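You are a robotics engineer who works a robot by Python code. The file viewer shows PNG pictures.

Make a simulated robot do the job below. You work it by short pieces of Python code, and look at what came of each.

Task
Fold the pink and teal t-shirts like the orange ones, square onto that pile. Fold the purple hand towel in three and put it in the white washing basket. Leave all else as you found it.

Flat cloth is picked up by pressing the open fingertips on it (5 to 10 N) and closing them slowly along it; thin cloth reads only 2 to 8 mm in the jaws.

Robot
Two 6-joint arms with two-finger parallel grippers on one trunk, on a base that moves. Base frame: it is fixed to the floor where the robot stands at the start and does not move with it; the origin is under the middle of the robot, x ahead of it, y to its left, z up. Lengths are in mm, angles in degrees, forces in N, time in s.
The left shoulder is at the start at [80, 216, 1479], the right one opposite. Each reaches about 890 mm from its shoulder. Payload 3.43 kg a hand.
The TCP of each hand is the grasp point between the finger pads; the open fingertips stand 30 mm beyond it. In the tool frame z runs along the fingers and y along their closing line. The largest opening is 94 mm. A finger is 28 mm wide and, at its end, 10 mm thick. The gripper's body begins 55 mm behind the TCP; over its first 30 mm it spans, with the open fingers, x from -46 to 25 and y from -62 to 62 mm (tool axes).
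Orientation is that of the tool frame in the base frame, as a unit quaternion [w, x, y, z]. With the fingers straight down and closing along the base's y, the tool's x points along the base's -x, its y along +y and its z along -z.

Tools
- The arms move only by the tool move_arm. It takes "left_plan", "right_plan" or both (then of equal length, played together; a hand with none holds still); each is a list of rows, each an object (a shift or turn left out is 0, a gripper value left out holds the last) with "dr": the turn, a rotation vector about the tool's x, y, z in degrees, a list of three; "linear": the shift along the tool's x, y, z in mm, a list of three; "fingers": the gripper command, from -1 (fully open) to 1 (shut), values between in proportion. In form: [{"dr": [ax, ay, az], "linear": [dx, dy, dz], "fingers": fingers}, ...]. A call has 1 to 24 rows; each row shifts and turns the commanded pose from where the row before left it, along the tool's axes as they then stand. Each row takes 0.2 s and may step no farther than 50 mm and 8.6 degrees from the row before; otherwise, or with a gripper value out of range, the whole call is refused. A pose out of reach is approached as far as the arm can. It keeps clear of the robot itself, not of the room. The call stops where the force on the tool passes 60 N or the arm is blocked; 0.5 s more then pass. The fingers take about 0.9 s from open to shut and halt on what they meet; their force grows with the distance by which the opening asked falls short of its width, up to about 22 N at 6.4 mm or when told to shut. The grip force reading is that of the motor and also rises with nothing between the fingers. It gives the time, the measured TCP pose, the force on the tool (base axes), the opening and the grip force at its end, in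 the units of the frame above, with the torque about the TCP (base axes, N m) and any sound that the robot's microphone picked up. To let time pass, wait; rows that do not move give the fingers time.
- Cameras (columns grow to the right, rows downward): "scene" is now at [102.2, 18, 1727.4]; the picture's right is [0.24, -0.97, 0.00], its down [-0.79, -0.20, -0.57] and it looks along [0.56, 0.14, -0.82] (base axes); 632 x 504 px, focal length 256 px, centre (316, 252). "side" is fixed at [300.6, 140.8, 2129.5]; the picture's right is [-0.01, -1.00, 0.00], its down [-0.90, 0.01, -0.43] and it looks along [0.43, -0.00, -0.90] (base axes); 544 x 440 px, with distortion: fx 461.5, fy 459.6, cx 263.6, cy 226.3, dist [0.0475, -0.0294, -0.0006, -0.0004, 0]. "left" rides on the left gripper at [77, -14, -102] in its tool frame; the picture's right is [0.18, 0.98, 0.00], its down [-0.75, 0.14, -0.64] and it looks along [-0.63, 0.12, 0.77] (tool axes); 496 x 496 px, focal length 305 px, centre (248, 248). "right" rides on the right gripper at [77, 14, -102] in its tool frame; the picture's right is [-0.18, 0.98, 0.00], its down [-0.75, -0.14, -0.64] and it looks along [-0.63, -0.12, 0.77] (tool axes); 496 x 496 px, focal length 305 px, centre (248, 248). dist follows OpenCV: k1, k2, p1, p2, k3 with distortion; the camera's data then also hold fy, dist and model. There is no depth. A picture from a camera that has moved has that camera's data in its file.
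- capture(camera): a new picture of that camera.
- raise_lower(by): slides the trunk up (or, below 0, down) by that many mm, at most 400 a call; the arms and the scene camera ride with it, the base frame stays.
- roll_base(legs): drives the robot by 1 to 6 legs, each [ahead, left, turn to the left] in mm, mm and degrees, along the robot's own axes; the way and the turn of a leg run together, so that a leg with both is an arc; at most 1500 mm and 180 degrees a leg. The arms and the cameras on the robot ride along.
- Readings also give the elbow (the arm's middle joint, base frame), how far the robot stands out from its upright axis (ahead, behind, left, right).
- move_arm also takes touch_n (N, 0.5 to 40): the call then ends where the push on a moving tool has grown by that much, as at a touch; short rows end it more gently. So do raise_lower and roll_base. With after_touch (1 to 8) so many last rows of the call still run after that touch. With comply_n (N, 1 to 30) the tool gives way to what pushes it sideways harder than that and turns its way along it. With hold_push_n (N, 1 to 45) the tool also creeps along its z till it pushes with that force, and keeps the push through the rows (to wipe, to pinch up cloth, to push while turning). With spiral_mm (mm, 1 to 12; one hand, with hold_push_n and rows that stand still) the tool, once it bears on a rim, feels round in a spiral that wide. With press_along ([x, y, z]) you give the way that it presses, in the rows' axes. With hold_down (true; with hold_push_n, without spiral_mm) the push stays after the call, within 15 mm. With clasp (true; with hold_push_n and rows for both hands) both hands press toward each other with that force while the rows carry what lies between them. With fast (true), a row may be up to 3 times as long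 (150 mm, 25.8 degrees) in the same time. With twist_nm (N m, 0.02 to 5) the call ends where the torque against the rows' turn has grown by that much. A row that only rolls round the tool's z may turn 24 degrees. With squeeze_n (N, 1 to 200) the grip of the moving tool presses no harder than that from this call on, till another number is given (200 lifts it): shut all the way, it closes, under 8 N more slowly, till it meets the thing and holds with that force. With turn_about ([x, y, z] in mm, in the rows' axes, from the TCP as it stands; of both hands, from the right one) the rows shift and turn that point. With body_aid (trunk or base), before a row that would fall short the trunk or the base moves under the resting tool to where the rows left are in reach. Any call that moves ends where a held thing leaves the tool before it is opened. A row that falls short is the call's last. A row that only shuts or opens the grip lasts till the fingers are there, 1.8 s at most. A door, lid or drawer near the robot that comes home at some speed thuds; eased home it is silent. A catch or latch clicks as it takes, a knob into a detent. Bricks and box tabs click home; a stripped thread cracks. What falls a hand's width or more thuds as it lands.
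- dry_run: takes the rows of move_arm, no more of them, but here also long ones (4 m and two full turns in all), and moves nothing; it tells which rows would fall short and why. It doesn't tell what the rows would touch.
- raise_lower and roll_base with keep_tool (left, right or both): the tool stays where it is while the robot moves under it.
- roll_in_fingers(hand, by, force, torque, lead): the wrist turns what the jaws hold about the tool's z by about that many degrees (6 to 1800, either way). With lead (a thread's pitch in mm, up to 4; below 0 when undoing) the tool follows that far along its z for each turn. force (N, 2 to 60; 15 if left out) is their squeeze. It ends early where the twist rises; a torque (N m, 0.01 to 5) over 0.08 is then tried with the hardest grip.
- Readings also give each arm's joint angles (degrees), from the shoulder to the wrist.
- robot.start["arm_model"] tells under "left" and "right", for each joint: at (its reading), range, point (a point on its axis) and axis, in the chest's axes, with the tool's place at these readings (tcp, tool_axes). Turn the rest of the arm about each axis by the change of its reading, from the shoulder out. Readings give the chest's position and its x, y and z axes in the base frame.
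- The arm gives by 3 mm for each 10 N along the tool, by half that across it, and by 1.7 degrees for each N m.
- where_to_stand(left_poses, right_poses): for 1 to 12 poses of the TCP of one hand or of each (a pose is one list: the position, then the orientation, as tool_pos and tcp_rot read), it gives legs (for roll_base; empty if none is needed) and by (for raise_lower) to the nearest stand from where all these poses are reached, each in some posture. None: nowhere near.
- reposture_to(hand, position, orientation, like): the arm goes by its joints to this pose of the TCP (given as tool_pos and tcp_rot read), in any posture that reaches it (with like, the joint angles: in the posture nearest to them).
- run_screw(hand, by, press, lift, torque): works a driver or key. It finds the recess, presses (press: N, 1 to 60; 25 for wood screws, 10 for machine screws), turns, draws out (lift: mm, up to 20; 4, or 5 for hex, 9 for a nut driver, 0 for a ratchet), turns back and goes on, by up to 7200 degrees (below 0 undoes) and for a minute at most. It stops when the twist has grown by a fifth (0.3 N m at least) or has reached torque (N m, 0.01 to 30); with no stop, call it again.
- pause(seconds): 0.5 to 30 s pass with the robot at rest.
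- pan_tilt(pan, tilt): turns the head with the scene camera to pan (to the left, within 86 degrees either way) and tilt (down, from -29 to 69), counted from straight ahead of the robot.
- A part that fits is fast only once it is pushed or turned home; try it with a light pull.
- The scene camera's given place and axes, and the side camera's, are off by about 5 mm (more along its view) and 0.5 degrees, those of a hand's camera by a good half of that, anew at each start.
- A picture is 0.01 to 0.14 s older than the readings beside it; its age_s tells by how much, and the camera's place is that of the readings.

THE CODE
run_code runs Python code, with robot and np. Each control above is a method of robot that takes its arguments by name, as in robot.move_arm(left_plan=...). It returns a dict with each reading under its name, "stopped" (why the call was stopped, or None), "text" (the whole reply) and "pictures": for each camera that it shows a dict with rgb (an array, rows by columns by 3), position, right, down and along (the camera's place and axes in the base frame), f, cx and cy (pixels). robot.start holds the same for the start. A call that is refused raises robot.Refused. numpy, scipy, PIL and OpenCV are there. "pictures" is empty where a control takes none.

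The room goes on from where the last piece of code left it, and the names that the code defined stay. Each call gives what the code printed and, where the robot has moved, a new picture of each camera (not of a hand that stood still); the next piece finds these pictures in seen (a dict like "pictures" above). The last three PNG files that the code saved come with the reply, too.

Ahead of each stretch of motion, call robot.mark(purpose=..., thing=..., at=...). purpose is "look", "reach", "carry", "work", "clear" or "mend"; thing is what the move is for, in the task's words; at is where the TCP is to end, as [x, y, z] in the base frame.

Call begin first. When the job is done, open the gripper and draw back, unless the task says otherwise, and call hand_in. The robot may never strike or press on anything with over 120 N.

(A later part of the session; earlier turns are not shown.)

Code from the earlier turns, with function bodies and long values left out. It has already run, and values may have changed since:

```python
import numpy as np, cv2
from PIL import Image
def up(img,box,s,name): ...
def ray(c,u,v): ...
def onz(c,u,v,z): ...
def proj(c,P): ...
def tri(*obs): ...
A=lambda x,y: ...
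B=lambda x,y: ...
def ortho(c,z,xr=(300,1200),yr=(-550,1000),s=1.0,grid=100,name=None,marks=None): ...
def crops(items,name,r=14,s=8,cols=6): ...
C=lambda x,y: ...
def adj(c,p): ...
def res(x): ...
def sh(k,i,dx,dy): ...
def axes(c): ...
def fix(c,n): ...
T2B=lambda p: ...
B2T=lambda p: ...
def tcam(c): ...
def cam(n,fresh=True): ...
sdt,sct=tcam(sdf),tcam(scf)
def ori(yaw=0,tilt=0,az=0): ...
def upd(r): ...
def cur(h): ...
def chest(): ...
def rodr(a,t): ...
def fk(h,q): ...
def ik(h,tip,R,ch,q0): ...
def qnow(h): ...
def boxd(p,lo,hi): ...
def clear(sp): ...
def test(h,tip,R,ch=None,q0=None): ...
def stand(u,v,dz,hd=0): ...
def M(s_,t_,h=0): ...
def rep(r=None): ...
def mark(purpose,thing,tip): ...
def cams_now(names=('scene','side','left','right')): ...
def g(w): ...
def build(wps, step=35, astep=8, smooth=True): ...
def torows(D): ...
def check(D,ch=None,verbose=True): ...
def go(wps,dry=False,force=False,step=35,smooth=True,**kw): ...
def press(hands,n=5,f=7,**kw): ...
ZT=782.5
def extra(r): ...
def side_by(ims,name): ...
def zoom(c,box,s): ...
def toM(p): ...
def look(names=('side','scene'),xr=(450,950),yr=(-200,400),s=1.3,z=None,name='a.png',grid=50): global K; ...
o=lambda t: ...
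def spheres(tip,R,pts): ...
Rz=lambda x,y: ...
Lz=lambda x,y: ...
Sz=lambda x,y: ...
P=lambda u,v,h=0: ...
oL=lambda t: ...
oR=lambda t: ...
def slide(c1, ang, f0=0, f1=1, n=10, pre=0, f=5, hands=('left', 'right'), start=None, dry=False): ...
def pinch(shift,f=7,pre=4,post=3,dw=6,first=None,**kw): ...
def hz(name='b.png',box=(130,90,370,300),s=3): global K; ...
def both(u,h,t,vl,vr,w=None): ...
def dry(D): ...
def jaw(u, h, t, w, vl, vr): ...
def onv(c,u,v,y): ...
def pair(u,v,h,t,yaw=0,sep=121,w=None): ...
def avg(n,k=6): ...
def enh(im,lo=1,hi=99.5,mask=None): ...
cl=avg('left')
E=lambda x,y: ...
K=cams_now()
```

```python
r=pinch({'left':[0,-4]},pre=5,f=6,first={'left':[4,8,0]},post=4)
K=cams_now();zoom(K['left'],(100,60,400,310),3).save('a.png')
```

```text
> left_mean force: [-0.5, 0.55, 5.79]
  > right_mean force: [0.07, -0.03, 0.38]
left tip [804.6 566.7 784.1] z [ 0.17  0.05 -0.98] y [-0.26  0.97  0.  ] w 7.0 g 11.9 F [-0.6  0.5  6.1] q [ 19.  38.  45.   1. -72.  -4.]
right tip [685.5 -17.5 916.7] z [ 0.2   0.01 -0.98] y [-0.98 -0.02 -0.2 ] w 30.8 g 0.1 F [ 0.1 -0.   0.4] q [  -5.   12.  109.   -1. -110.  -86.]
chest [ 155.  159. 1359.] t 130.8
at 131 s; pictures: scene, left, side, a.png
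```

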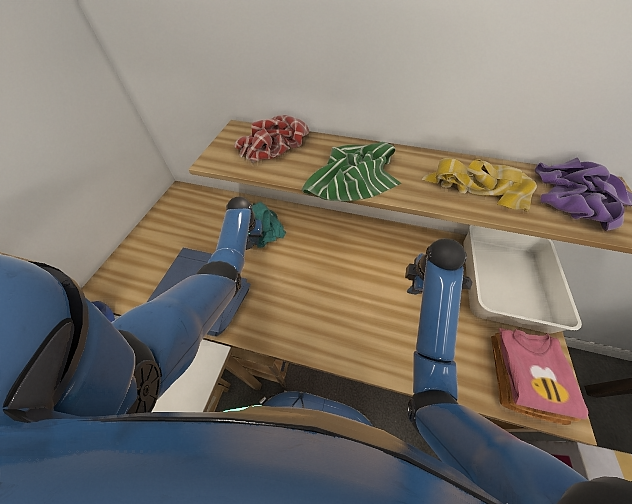

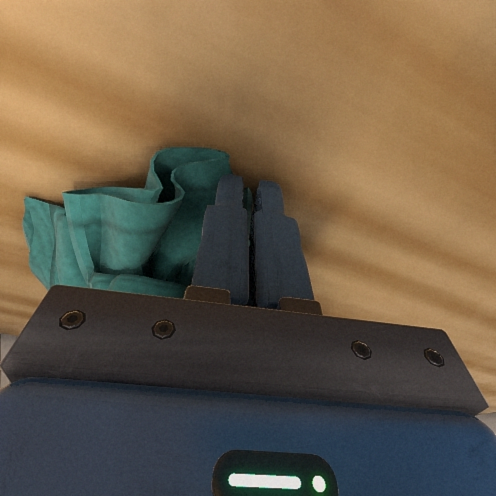

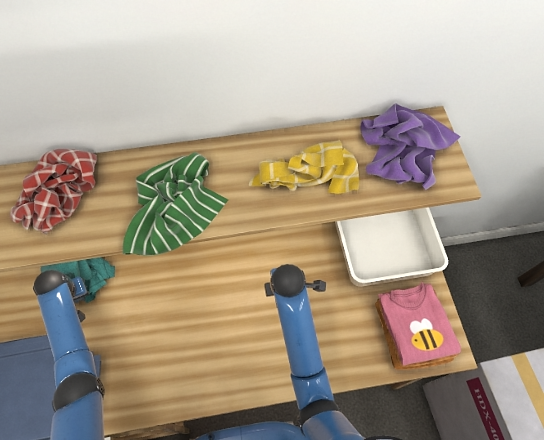

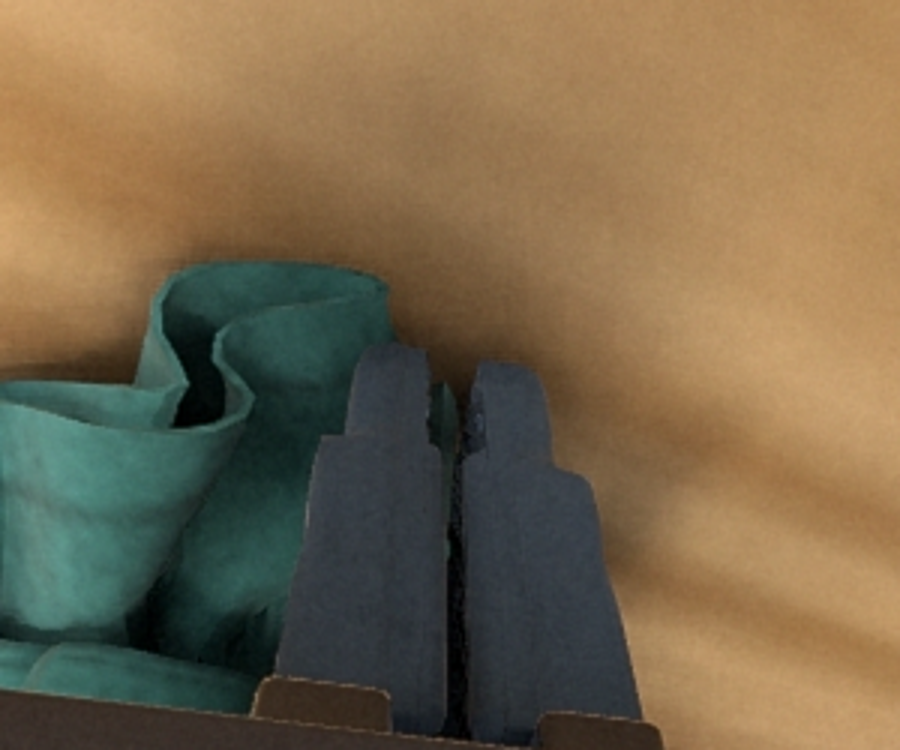

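```python
mark('work','teal t-shirt',P(660,300,500))
wp=[dict(left=(P(785,550,45),ori(14,18,14))),dict(left=(P(715,420,140),ori(5,35,5))),dict(left=(P(650,310,320),ori(-8,56,-8))),dict(left=(P(660,280,500),ori(-14,76,-14)))]
D=go(wp,dry=True,step=36);dry(D)
r=go(wp,step=36)
K=cams_now()
side_by([zoom(K['scene'],(240,130,400,330),4.5),zoom(K['side'],(120,220,300,420),4.5)],'a.png')
```

```text
left rows 20 ikerr 85.9 maxdq 16 clear (38, 'shelf', 1) qend [-11.  16. 147.   3. -99.  -0.] q6 -99.0 -72.0 elb 44.0 147.0
hand-hand 223
left hand would fall short: row 14, 15, 16, 17, 18, 19, 20 (row 14: joint 3 at its end (1 is at the shoulder); short by 17.0 mm and 2.0 degrees; no clear posture reaches the last pose from here; it does with the base -71.0 mm ahead and 71.0 to the left; with body_aid the robot looks for a place from which the rows are in reach)
left rows 20 ikerr 85.9 maxdq 16 clear (38, 'shelf', 1) qend [-11.  16. 147.   3. -99.  -0.] q6 -99.0 -72.0 elb 44.0 147.0
hand-hand 223
Traceback (most recent call last):
  File "code58", line 5, in <module>
    r=go(wp,step=36)
  File "code9", line 56, in go
    if not(ok or force): raise RuntimeError('check failed')
                         ^^^^^^^^^^^^^^^^^^^^^^^^^^^^^^^^^^
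RuntimeError: check failed
at 131 s; pictures: scene, side
```

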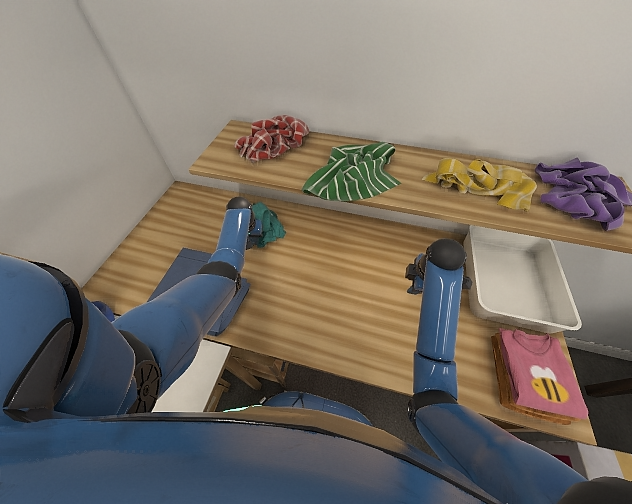

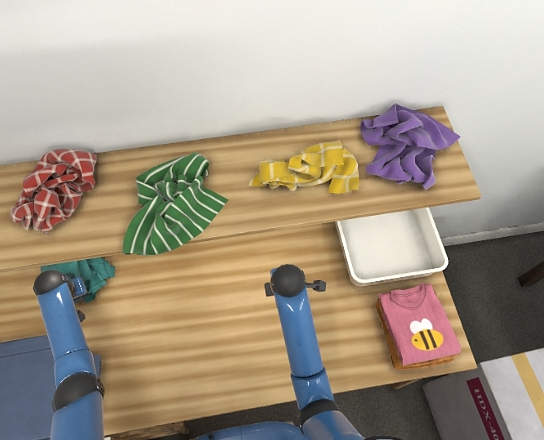

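```python
r=go([dict(left=(P(785,550,45),ori(14,18,14))),dict(left=(P(720,420,130),ori(5,33,5))),dict(left=(P(700,290,270),ori(-8,50,-8)))],step=36)
r=upd(robot.roll_base(legs=[[-140,0,0]]));extra(r)
wp=[dict(left=(P(600,280,390),ori(-12,60,-12))),dict(left=(P(630,270,520),ori(-14,70,-14)))]
r=go(wp,step=36)
K=cams_now()
side_by([zoom(K['scene'],(240,130,400,330),4.5),zoom(K['side'],(120,220,300,420),4.5)],'a.png')
```

```text
left rows 13 ikerr 0.0 maxdq 16 clear (38, 'shelf', 1) qend [-12.   2. 135.  -3. -87.   3.] q6 -87.0 -72.0 elb 44.0 135.0
hand-hand 194
  > left joints allow a turn about the tool's z of: [170.0, -170.0]
left tip [ 700.2  289.  1050.3] z [ 0.75 -0.1  -0.65] y [0.14 0.99 0.  ] w 6.6 g 12.4 F [-2.2  2.6 -1.4] q [-12.   2. 135.  -3. -87.   3.]
right tip [686.  -17.4 916.4] z [ 0.2   0.01 -0.98] y [-0.98 -0.02 -0.2 ] w 30.8 g 0.1 F [-0.9  2.1  0.7] q [  -5.   12.  109.   -1. -110.  -86.]
chest [ 155.  159. 1359.] t 133.8
left rows 8 ikerr 0.0 maxdq 4 clear (217, 'green', 3) qend [ -9.  34. 135.   5. -99.  -1.] q6 -99.0 -87.0 elb 135.0 137.0
hand-hand 191
  > left joints allow a turn about the tool's z of: [170.0, -170.0]
left tip [ 631.3  270.2 1302. ] z [ 0.91 -0.23 -0.34] y [0.24 0.97 0.  ] w 6.6 g 11.6 F [-0.9  2.1 -2. ] q [ -9.  34. 135.   5. -99.  -1.]
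right tip [543.9 -15.9 916.5] z [ 0.2   0.01 -0.98] y [-0.98 -0.02 -0.2 ] w 30.8 g 0.0 F [-0.6 -0.2  0.7] q [  -5.   12.  109.   -1. -110.  -86.]
chest [  13.  160. 1359.] t 138.1
at 139 s; pictures: scene, right, left, side, a.png
```

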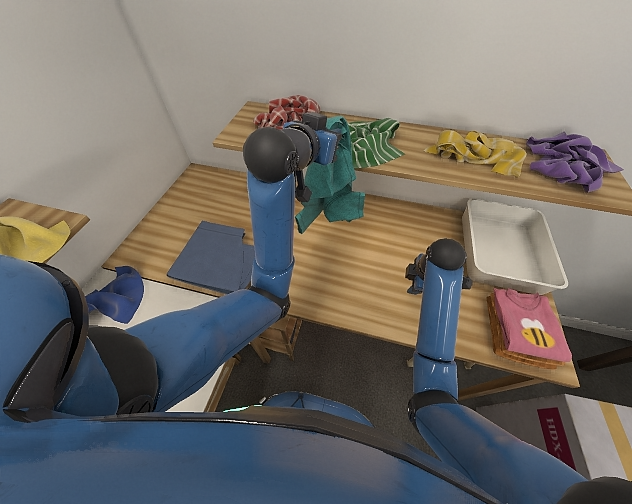

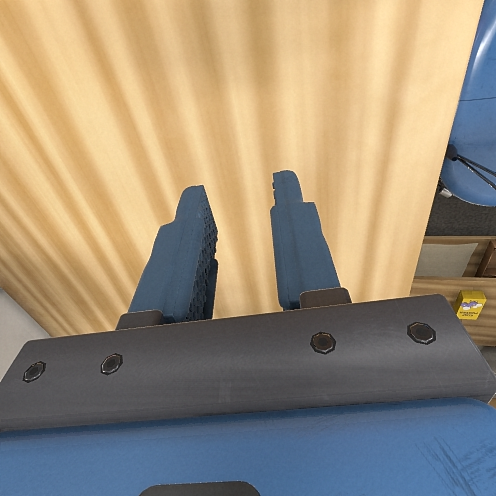

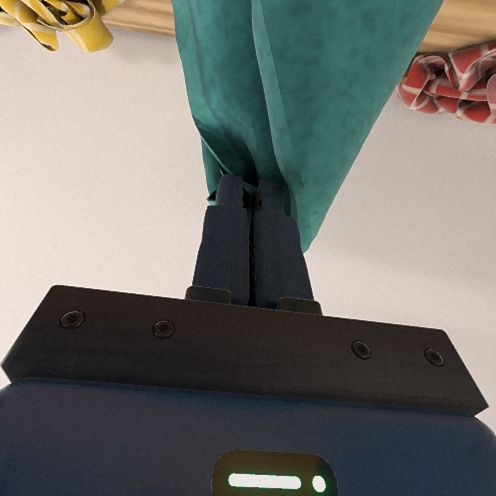

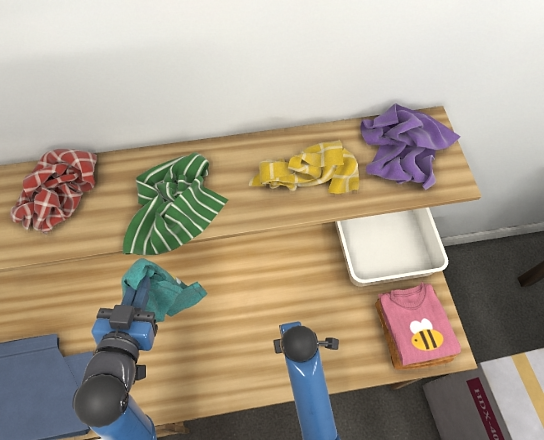

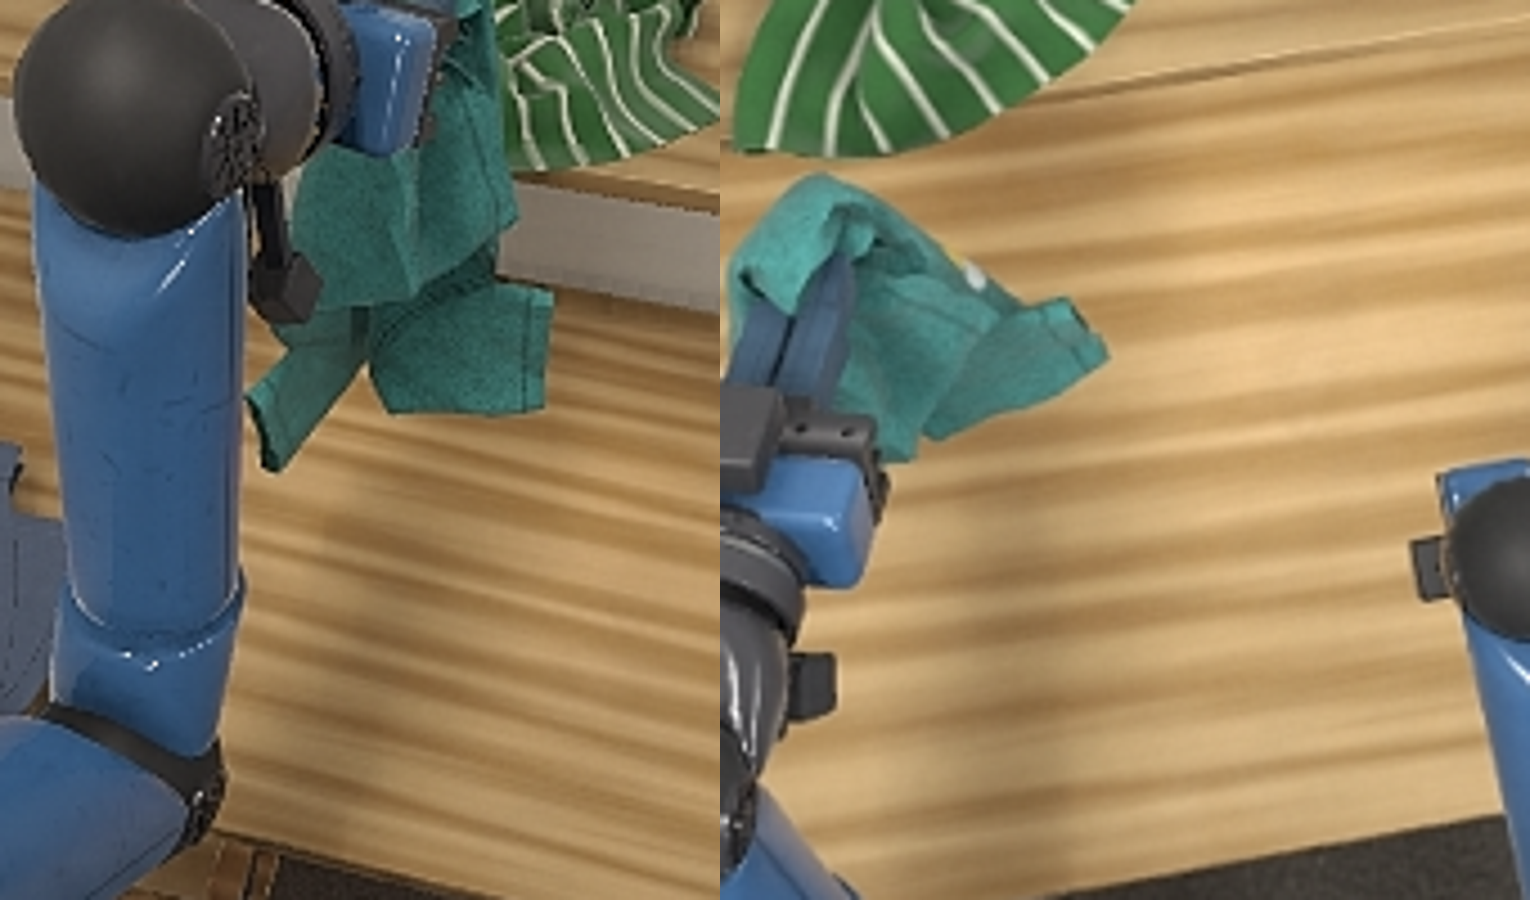

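```python
mark('reach','teal t-shirt',P(480,90,290))
wp=[dict(right=(P(520,20,210),ori(62,42,40),60)),dict(right=(P(480,90,290),ori(50,72,50),80))]
D=go(wp,dry=True);dry(D)
r=go(wp)
K={n:avg(n,4) for n in('scene','side','left','right')}
enh(zoom(K['right'],(60,0,440,330),3).rotate(180)).save('a.png')
side_by([enh(zoom(K['scene'],(285,105,385,245),7)),enh(zoom(K['side'],(110,245,220,345),7))],'b.png')
```

```text
right rows 11 ikerr 0.0 maxdq 6 clear (194, 'shelf', 0) qend [  6. -12. 136.  55. -75. -45.] q6 -110.0 -75.0 elb 109.0 136.0
hand-hand 216
every row is in reach
right rows 11 ikerr 0.0 maxdq 6 clear (194, 'shelf', 0) qend [  6. -12. 136.  55. -75. -45.] q6 -110.0 -75.0 elb 109.0 136.0
hand-hand 216
  > right joints allow a turn about the tool's z of: [210.0, -120.0]
left tip [ 631.5  269.7 1302. ] z [ 0.91 -0.23 -0.34] y [0.24 0.97 0.  ] w 6.6 g 11.1 F [0.4 1.9 0.3] q [ -9.  34. 135.   5. -99.  -1.]
right tip [ 479.7   89.7 1072.6] z [ 0.61  0.73 -0.3 ] y [-0.76  0.64  0.  ] w 80.5 g 0.2 F [-0.9  0.3  2.3] q [  6. -12. 136.  55. -74. -45.]
chest [  13.  159. 1359.] t 141.6
at 142 s; pictures: scene, right, side, a.png, b.png
```

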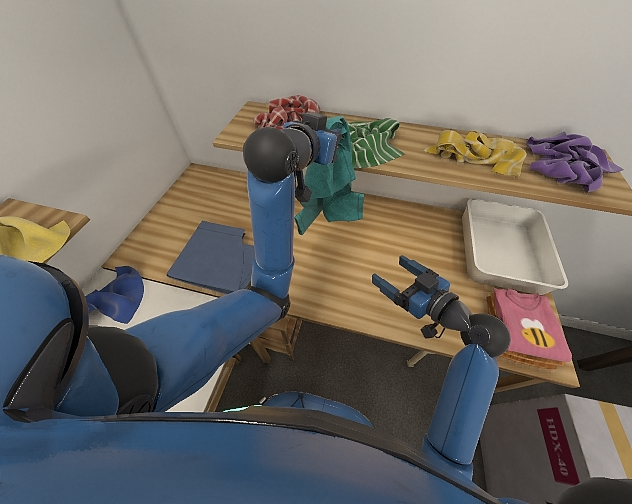

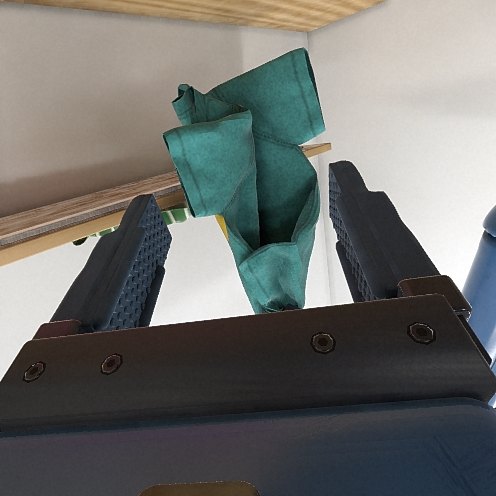

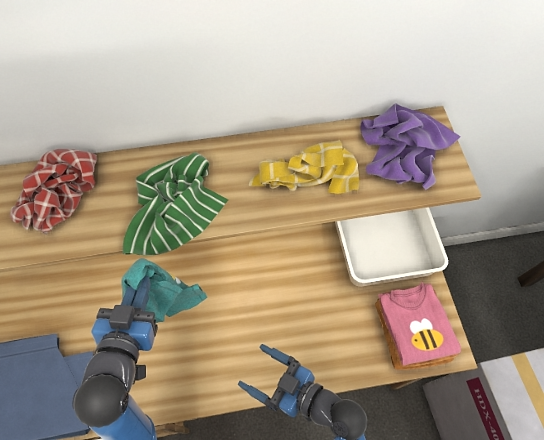

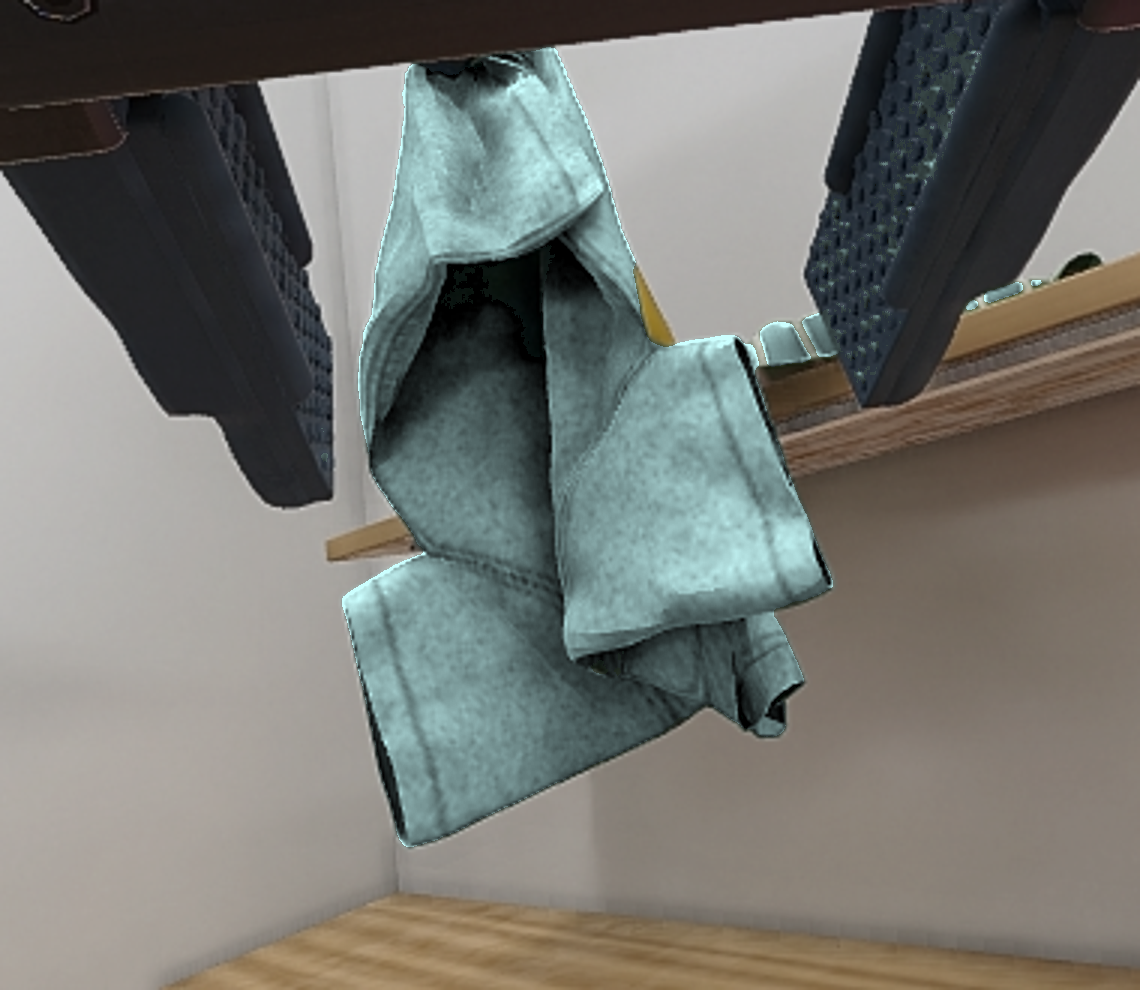

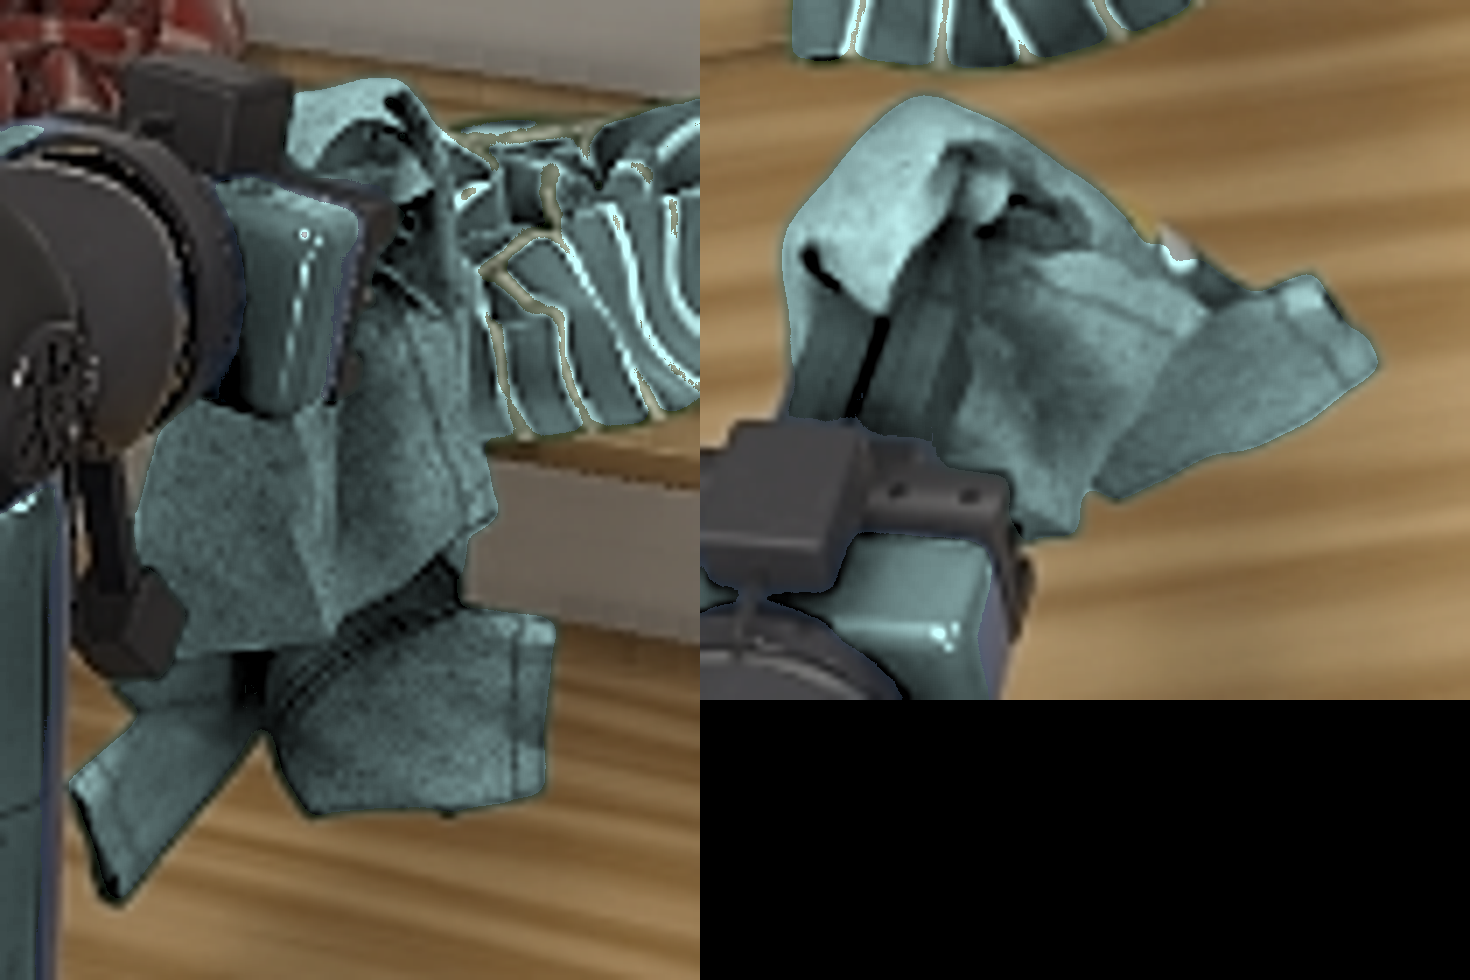

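```python
RR=lambda x,y:(K['right'],60+(1140-x-.5)/3-.5,(990-y-.5)/3-.5)
SC=lambda x,y:(K['scene'],285+(x+.5)/7-.5,105+(y+.5)/7-.5)
SD=lambda x,y:(K['side'],110+(x-700+.5)/7-.5,245+(y+.5)/7-.5)
for n,o_ in dict(corner=(RR(603,187),SC(497,512),SD(1210,315)),cuffAlow=(RR(738,338),SC(555,622),SD(1312,275)),cuffAtip=(RR(832,585),SC(545,795),SD(1380,362)),
   cuffBlow=(RR(343,600),SC(70,780)),cuffBtip=(RR(405,845),SC(118,908)),shA=(RR(568,655),SC(315,817),SD(1120,498)),bend=(RR(435,262),SC(330,640)),pitA=(RR(660,345),SC(462,605)),pitB=(RR(425,553),SC(135,715))).items():
    p,e=tri(*o_);print(n,(p-[0,0,ZT]).round(),e)
enh(zoom(K['right'],(215,130,335,320),6).rotate(180)).save('a.png')
```

```text
corner [637. 207. 414.] [0.8, 0.5, 0.6]
cuffAlow [669. 182. 343.] [0.1, 1.0, 1.0]
cuffAtip [667. 169. 249.] [1.4, 0.2, 1.2]
cuffBlow [595. 360. 279.] [0.9, 0.9]
cuffBtip [606. 347. 185.] [1.5, 1.5]
shA [634. 265. 242.] [2.3, 1.5, 1.0]
bend [583. 254. 392.] [0.3, 0.3]
pitA [662. 216. 350.] [1.2, 1.2]
pitB [625. 341. 292.] [0.5, 0.5]
at 142 s; pictures: a.png
```

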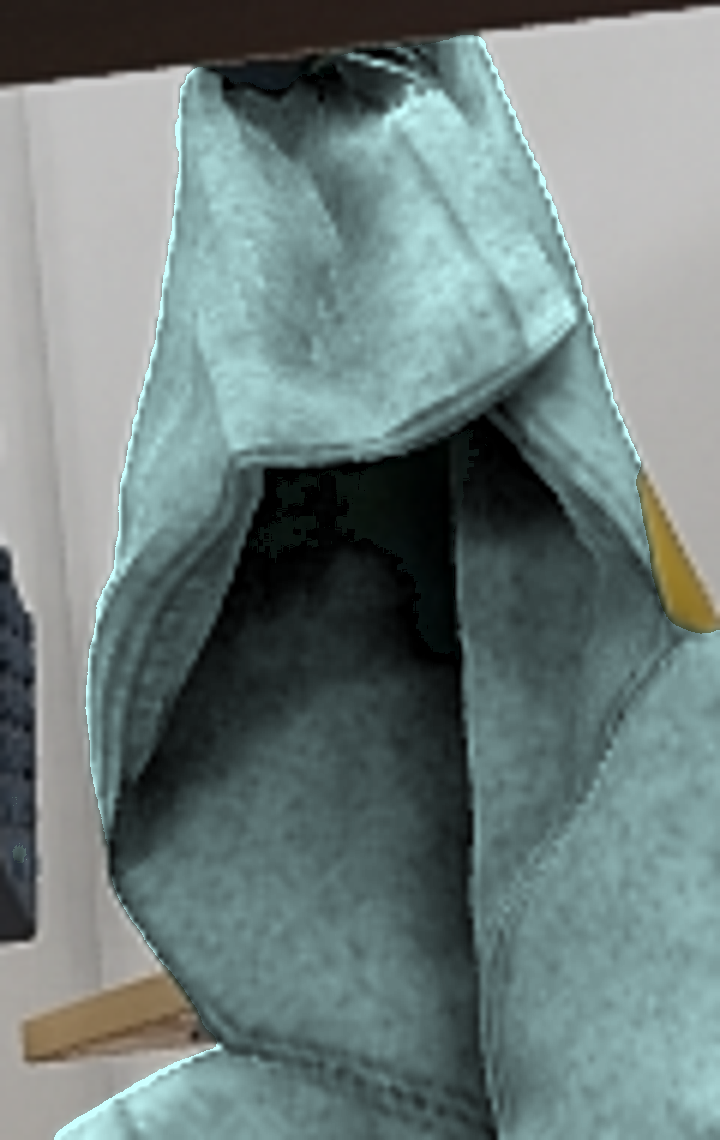

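```python
mark('work','teal t-shirt',P(770,120,45))
wp=[dict(left=(P(590,240,450),ori(-16,64,-16)),right=(P(480,-90,200),ori(62,46,25),50)),
    dict(left=(P(520,140,355),ori(-18,56,-18)),right=(P(480,-190,130),ori(70,24,0),44)),
    dict(left=(P(560,120,270),ori(-18,52,-18))),dict(left=(P(660,115,160),ori(-18,48,-18))),dict(left=(P(760,115,60),ori(-18,45,-18)))]
D=go(wp,dry=True,step=28);dry(D)
r=go(wp,step=28)
look(xr=(380,880),yr=(-150,400),s=1.4,z=ZT+15)
```

```text
left rows 30 ikerr 0.0 maxdq 11 clear (75, 'table', 30) qend [-22.  36.  47.  -5. -38.   7.] q6 -100.0 -38.0 elb 47.0 142.0
right rows 30 ikerr 0.0 maxdq 5 clear (180, 'table', 14) qend [ 25.  -1. 122.  10. -99. -91.] q6 -99.0 -74.0 elb 122.0 137.0
hand-hand 216
every row is in reach
left rows 30 ikerr 0.0 maxdq 11 clear (75, 'table', 30) qend [-22.  36.  47.  -5. -38.   7.] q6 -100.0 -38.0 elb 47.0 142.0
right rows 30 ikerr 0.0 maxdq 5 clear (180, 'table', 14) qend [ 25.  -1. 122.  10. -99. -91.] q6 -99.0 -74.0 elb 122.0 137.0
hand-hand 216
  > left joints allow a turn about the tool's z of: [180.0, -160.0]
  > right joints allow a turn about the tool's z of: [260.0, -80.0]
left tip [759.6 115.2 842.9] z [ 0.67 -0.22 -0.71] y [0.31 0.95 0.  ] w 6.6 g 11.4 F [-1.   0.7  1.1] q [-22.  35.  48.  -5. -38.   7.]
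right tip [ 480.2 -191.2  913.8] z [ 0.41 -0.   -0.91] y [-0.86  0.34 -0.38] w 43.4 g 0.1 F [-0.3 -0.5  0.8] q [ 25.  -1. 122.  10. -99. -91.]
chest [  12.  160. 1359.] t 149.7
at 150 s; pictures: scene, right, left, side, a.png
```

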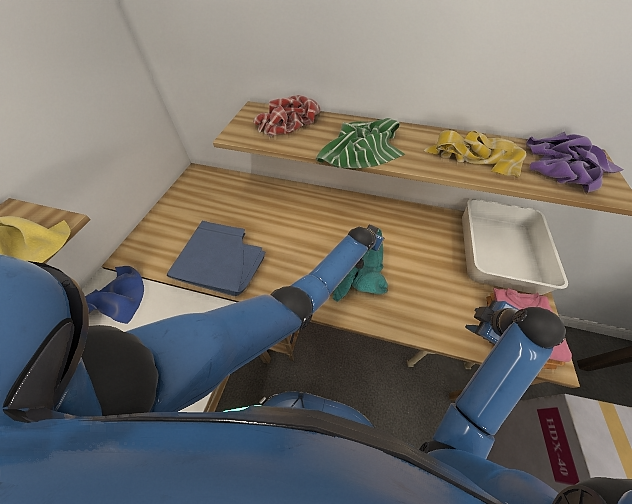

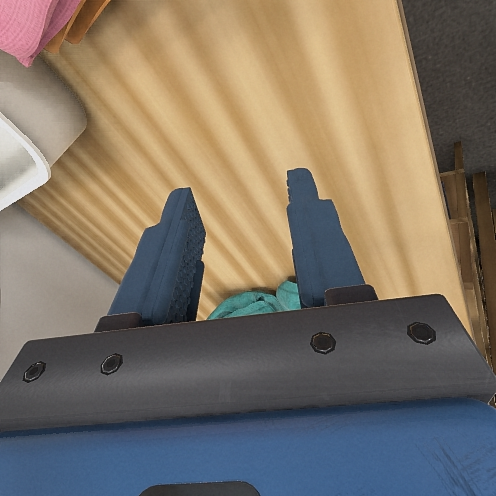

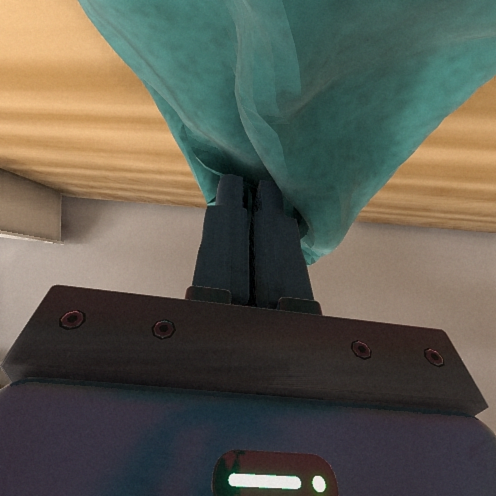

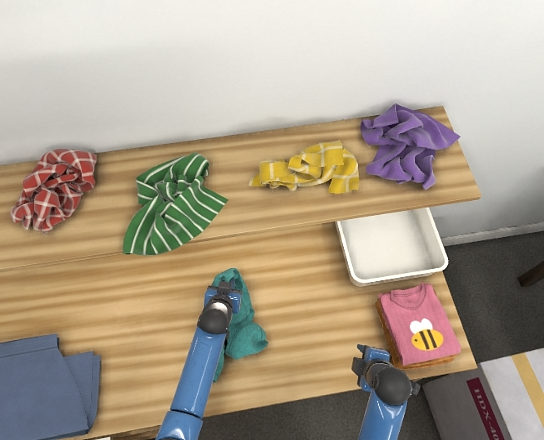

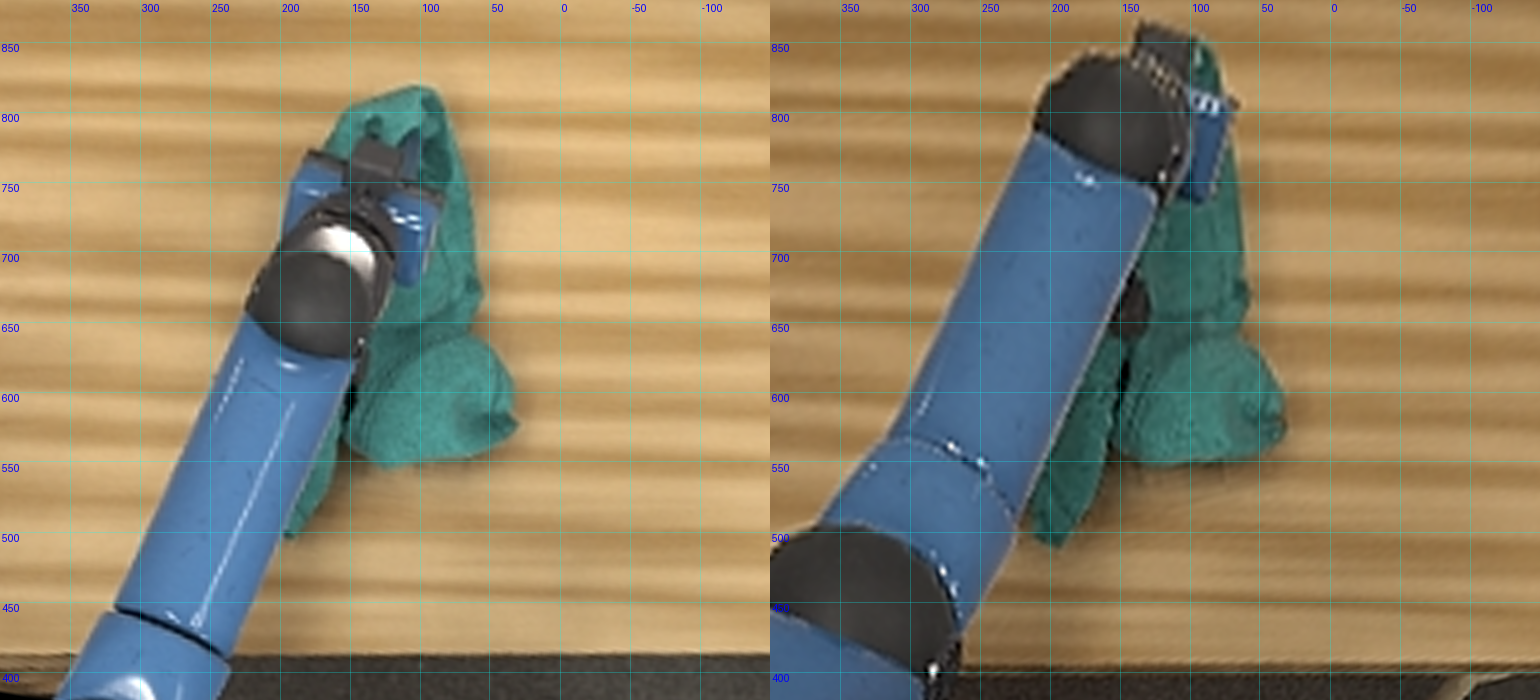

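```python
mark('reach','teal t-shirt',P(500,290,110))
p,R=cur('left');zt=R.apply([0,0,1])
r=go([dict(left=(p+[0,0,-6],None,34)),dict(left=(p+[0,0,-6]-zt*8,None,34),n=2),dict(left=(p-zt*90,None,40)),
      dict(left=(P(560,240,140),ori(-55,24,-30),44),right=(P(520,-90,130),ori(80,18,40),44)),
      dict(left=(P(520,270,120),ori(-75,14,-50),44),right=(P(530,-30,120),ori(85,12,60),44))],step=34)
K={n:avg(n,4) for n in('scene','side','left','right')}
side_by([enh(ortho(K[n],ZT+15,xr=(440,860),yr=(-20,300),s=2.4,grid=0)) for n in('side','scene')],'a.png')
side_by([enh(zoom(K[n],(60,60,440,330),2)) for n in('left','right')],'b.png')
```

```text
left rows 15 ikerr 0.0 maxdq 13 clear (70, 'table', 1) qend [  -9.   10.  109.   10. -108.  -62.] q6 -108.0 -37.0 elb 45.0 110.0
right rows 15 ikerr 0.0 maxdq 3 clear (182, 'table', 0) qend [   2.   13.  106.   11. -112.  -82.] q6 -112.0 -99.0 elb 106.0 122.0
hand-hand 235
  > left joints allow a turn about the tool's z of: [110.0, -230.0]
  > right joints allow a turn about the tool's z of: [250.0, -90.0]
left tip [520.1 270.7 901.7] z [ 0.15 -0.19 -0.97] y [0.96 0.26 0.1 ] w 43.8 g 0.0 F [-1.2 -0.2  2.3] q [  -9.   10.  109.   10. -108.  -63.]
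right tip [530.4 -29.4 901.6] z [ 0.11  0.17 -0.98] y [-0.99  0.09 -0.09] w 43.4 g 0.0 F [-0.2 -0.4  1.1] q [   2.   13.  106.   11. -112.  -83.]
chest [  13.  160. 1359.] t 153.3
at 153 s; pictures: scene, right, left, side, a.png, b.png
```

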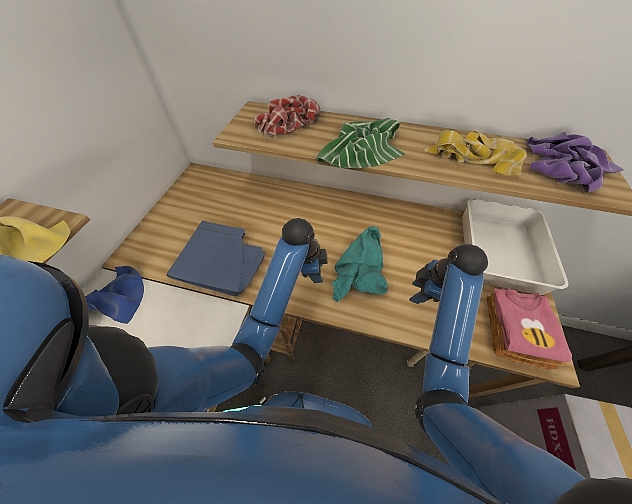

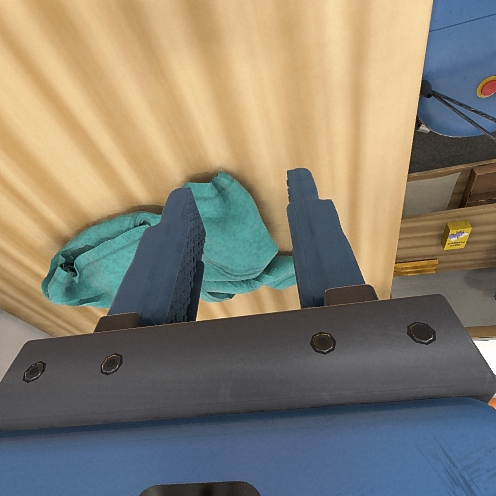

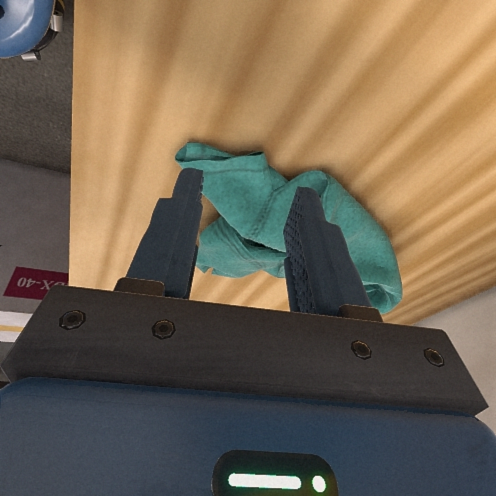

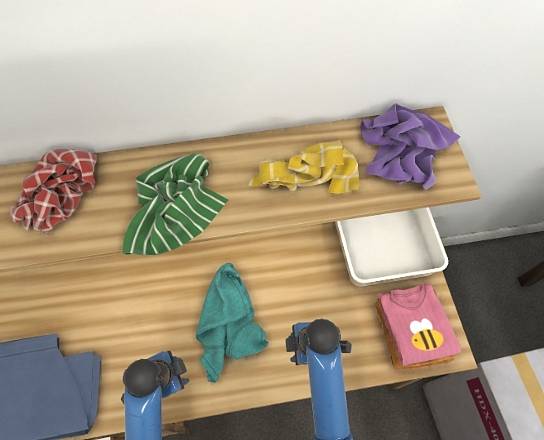

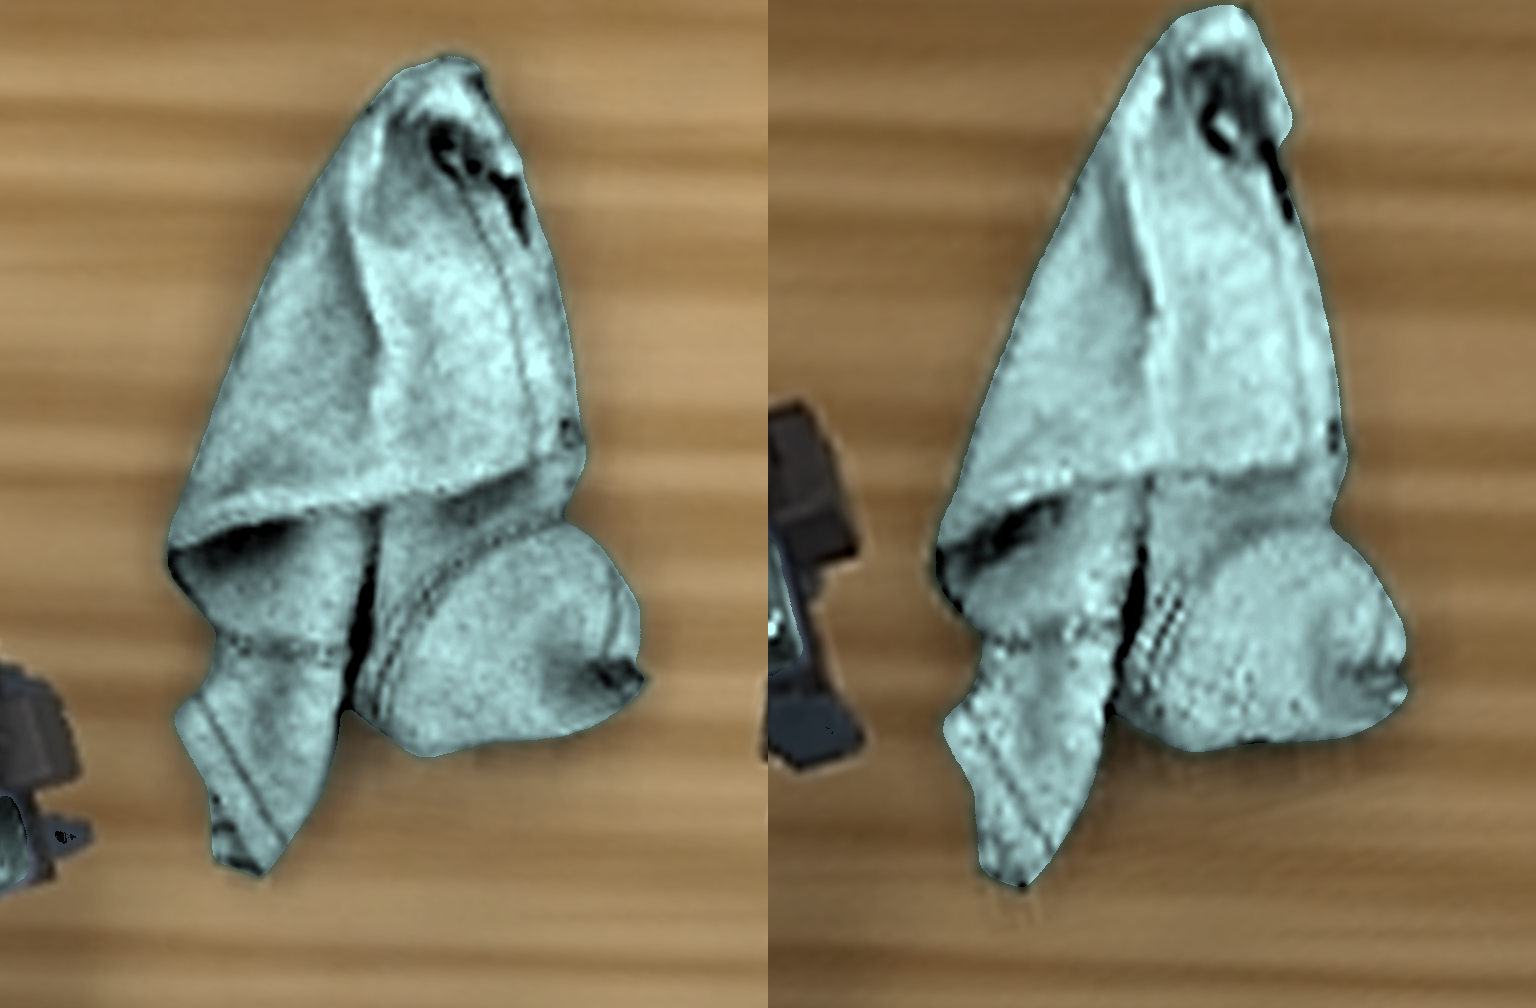

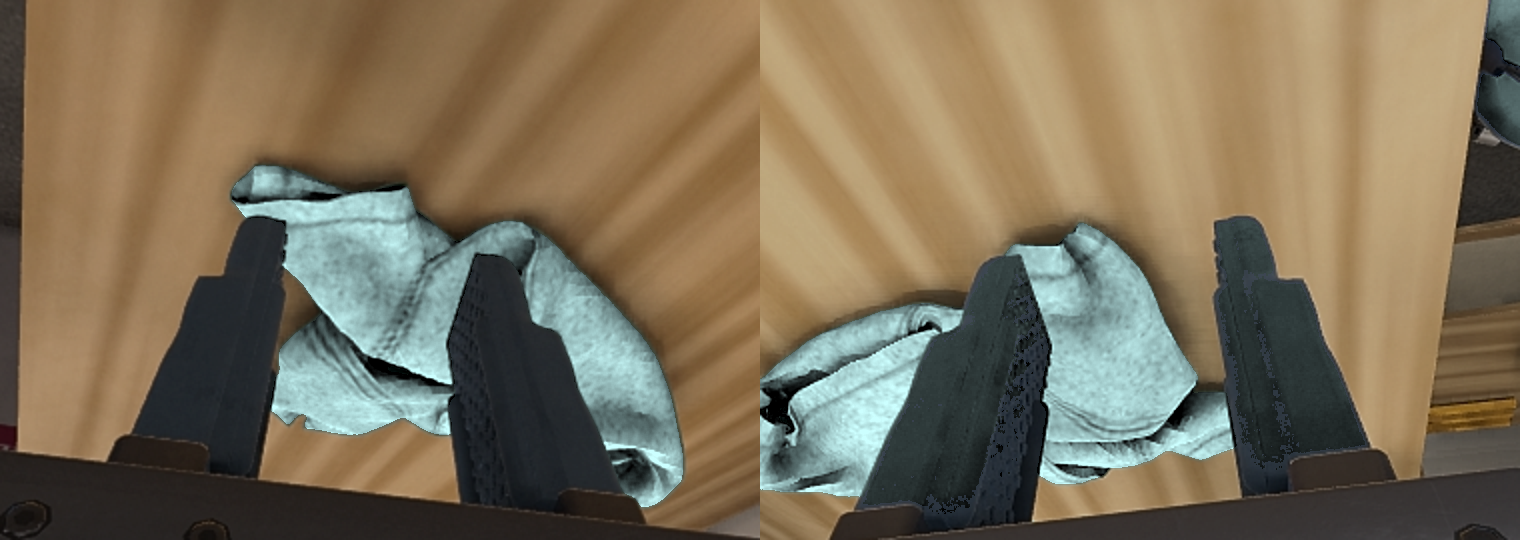

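```python
def zz(c,P3,r,s):
    u,v=proj(c,P3)[0];u,v=int(round(u)),int(round(v));b=(max(u-r,0),max(v-r,0),u+r,v+r);print(b,s);return enh(zoom(c,b,s))
side_by([zz(K['right'],P(690,70,20),50,6),zz(K['side'],P(690,70,20),25,12),zz(K['scene'],P(690,70,20),20,15)],'a.png')
```

```text
(83, 180, 183, 280) 6
(223, 281, 273, 331) 12
(360, 240, 400, 280) 15
at 153 s; pictures: a.png
```

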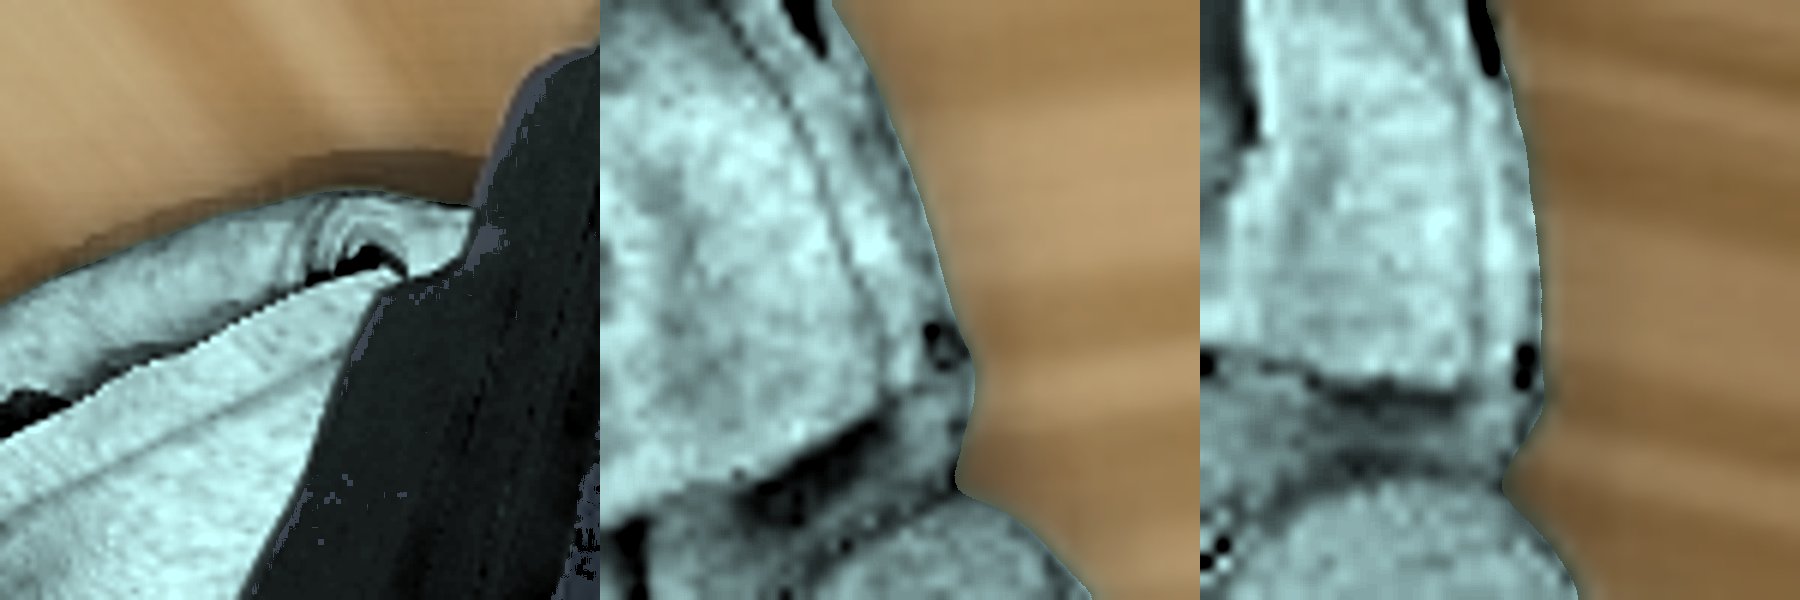

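```python
pB,e=tri((K['right'],150,225.3),(K['side'],249.6,311.8),(K['scene'],380.2,265.2));print(pB-[0,0,ZT],e)
print('tube',tri((K['right'],83+345/6,180+195/6),(K['side'],223+372/12,281+365/12)))
n_=np.array([.47,.88,0])
for t in(20,25,30): print(test('left',pB+n_*12-[0,0,6],ori(-28,t,-28)))
```

```text
[670.2  68.2  18.8] [0.9, 1.4, 1.0]
tube (array([673. ,  54.6, 795.8]), [0.9, 0.9])
(array([-27.,  42.,  37.,   0., -59.,  -1.]), np.float64(0.0), (85, 'table'))
(array([-27.,  37.,  45.,   1., -57.,  -1.]), np.float64(0.0), (77, 'table'))
(array([-27.,  33.,  51.,   1., -53.,  -2.]), np.float64(0.0), (65, 'table'))
at 153 s; pictures: none, as the robot has not moved
```

```python
mark('reach','teal t-shirt',P(677,81,17))
RB=ori(-28,19,-28)
r=go([dict(left=(P(640,120,85),ori(-35,19,-30),40),right=(P(510,-90,110),ori(70,14,40),44)),dict(left=(P(678,81,40),RB,38),right=(P(505,-110,105),ori(60,15,30),44)),dict(left=(P(679,81,19),RB,38),n=2)],step=34)
K=cams_now();enh(zoom(K['left'],(100,40,400,310),3.4)).save('a.png')
```

```text
left rows 11 ikerr 0.0 maxdq 11 clear (91, 'table', 11) qend [-27.  43.  36.   1. -60.  -2.] q6 -108.0 -60.0 elb 36.0 109.0
right rows 11 ikerr 0.0 maxdq 3 clear (173, 'table', 9) qend [  13.    5.  112.   11. -106.  -69.] q6 -112.0 -106.0 elb 106.0 112.0
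hand-hand 149
  > left joints allow a turn about the tool's z of: [170.0, -170.0]
  > right joints allow a turn about the tool's z of: [240.0, -100.0]
left tip [680.4  81.8 801.6] z [ 0.29 -0.15 -0.95] y [0.47 0.88 0.01] w 37.4 g 0.2 F [-1.3  0.4  4.1] q [-27.  44.  35.   0. -60.  -1.]
right tip [ 503.7 -109.9  887.6] z [ 0.23  0.13 -0.96] y [-0.85  0.51 -0.13] w 43.4 g 0.0 F [-0.7 -0.1  1.1] q [  14.    5.  112.   11. -106.  -69.]
chest [  13.  159. 1359.] t 156.1
at 156 s; pictures: scene, right, left, side, a.png
```

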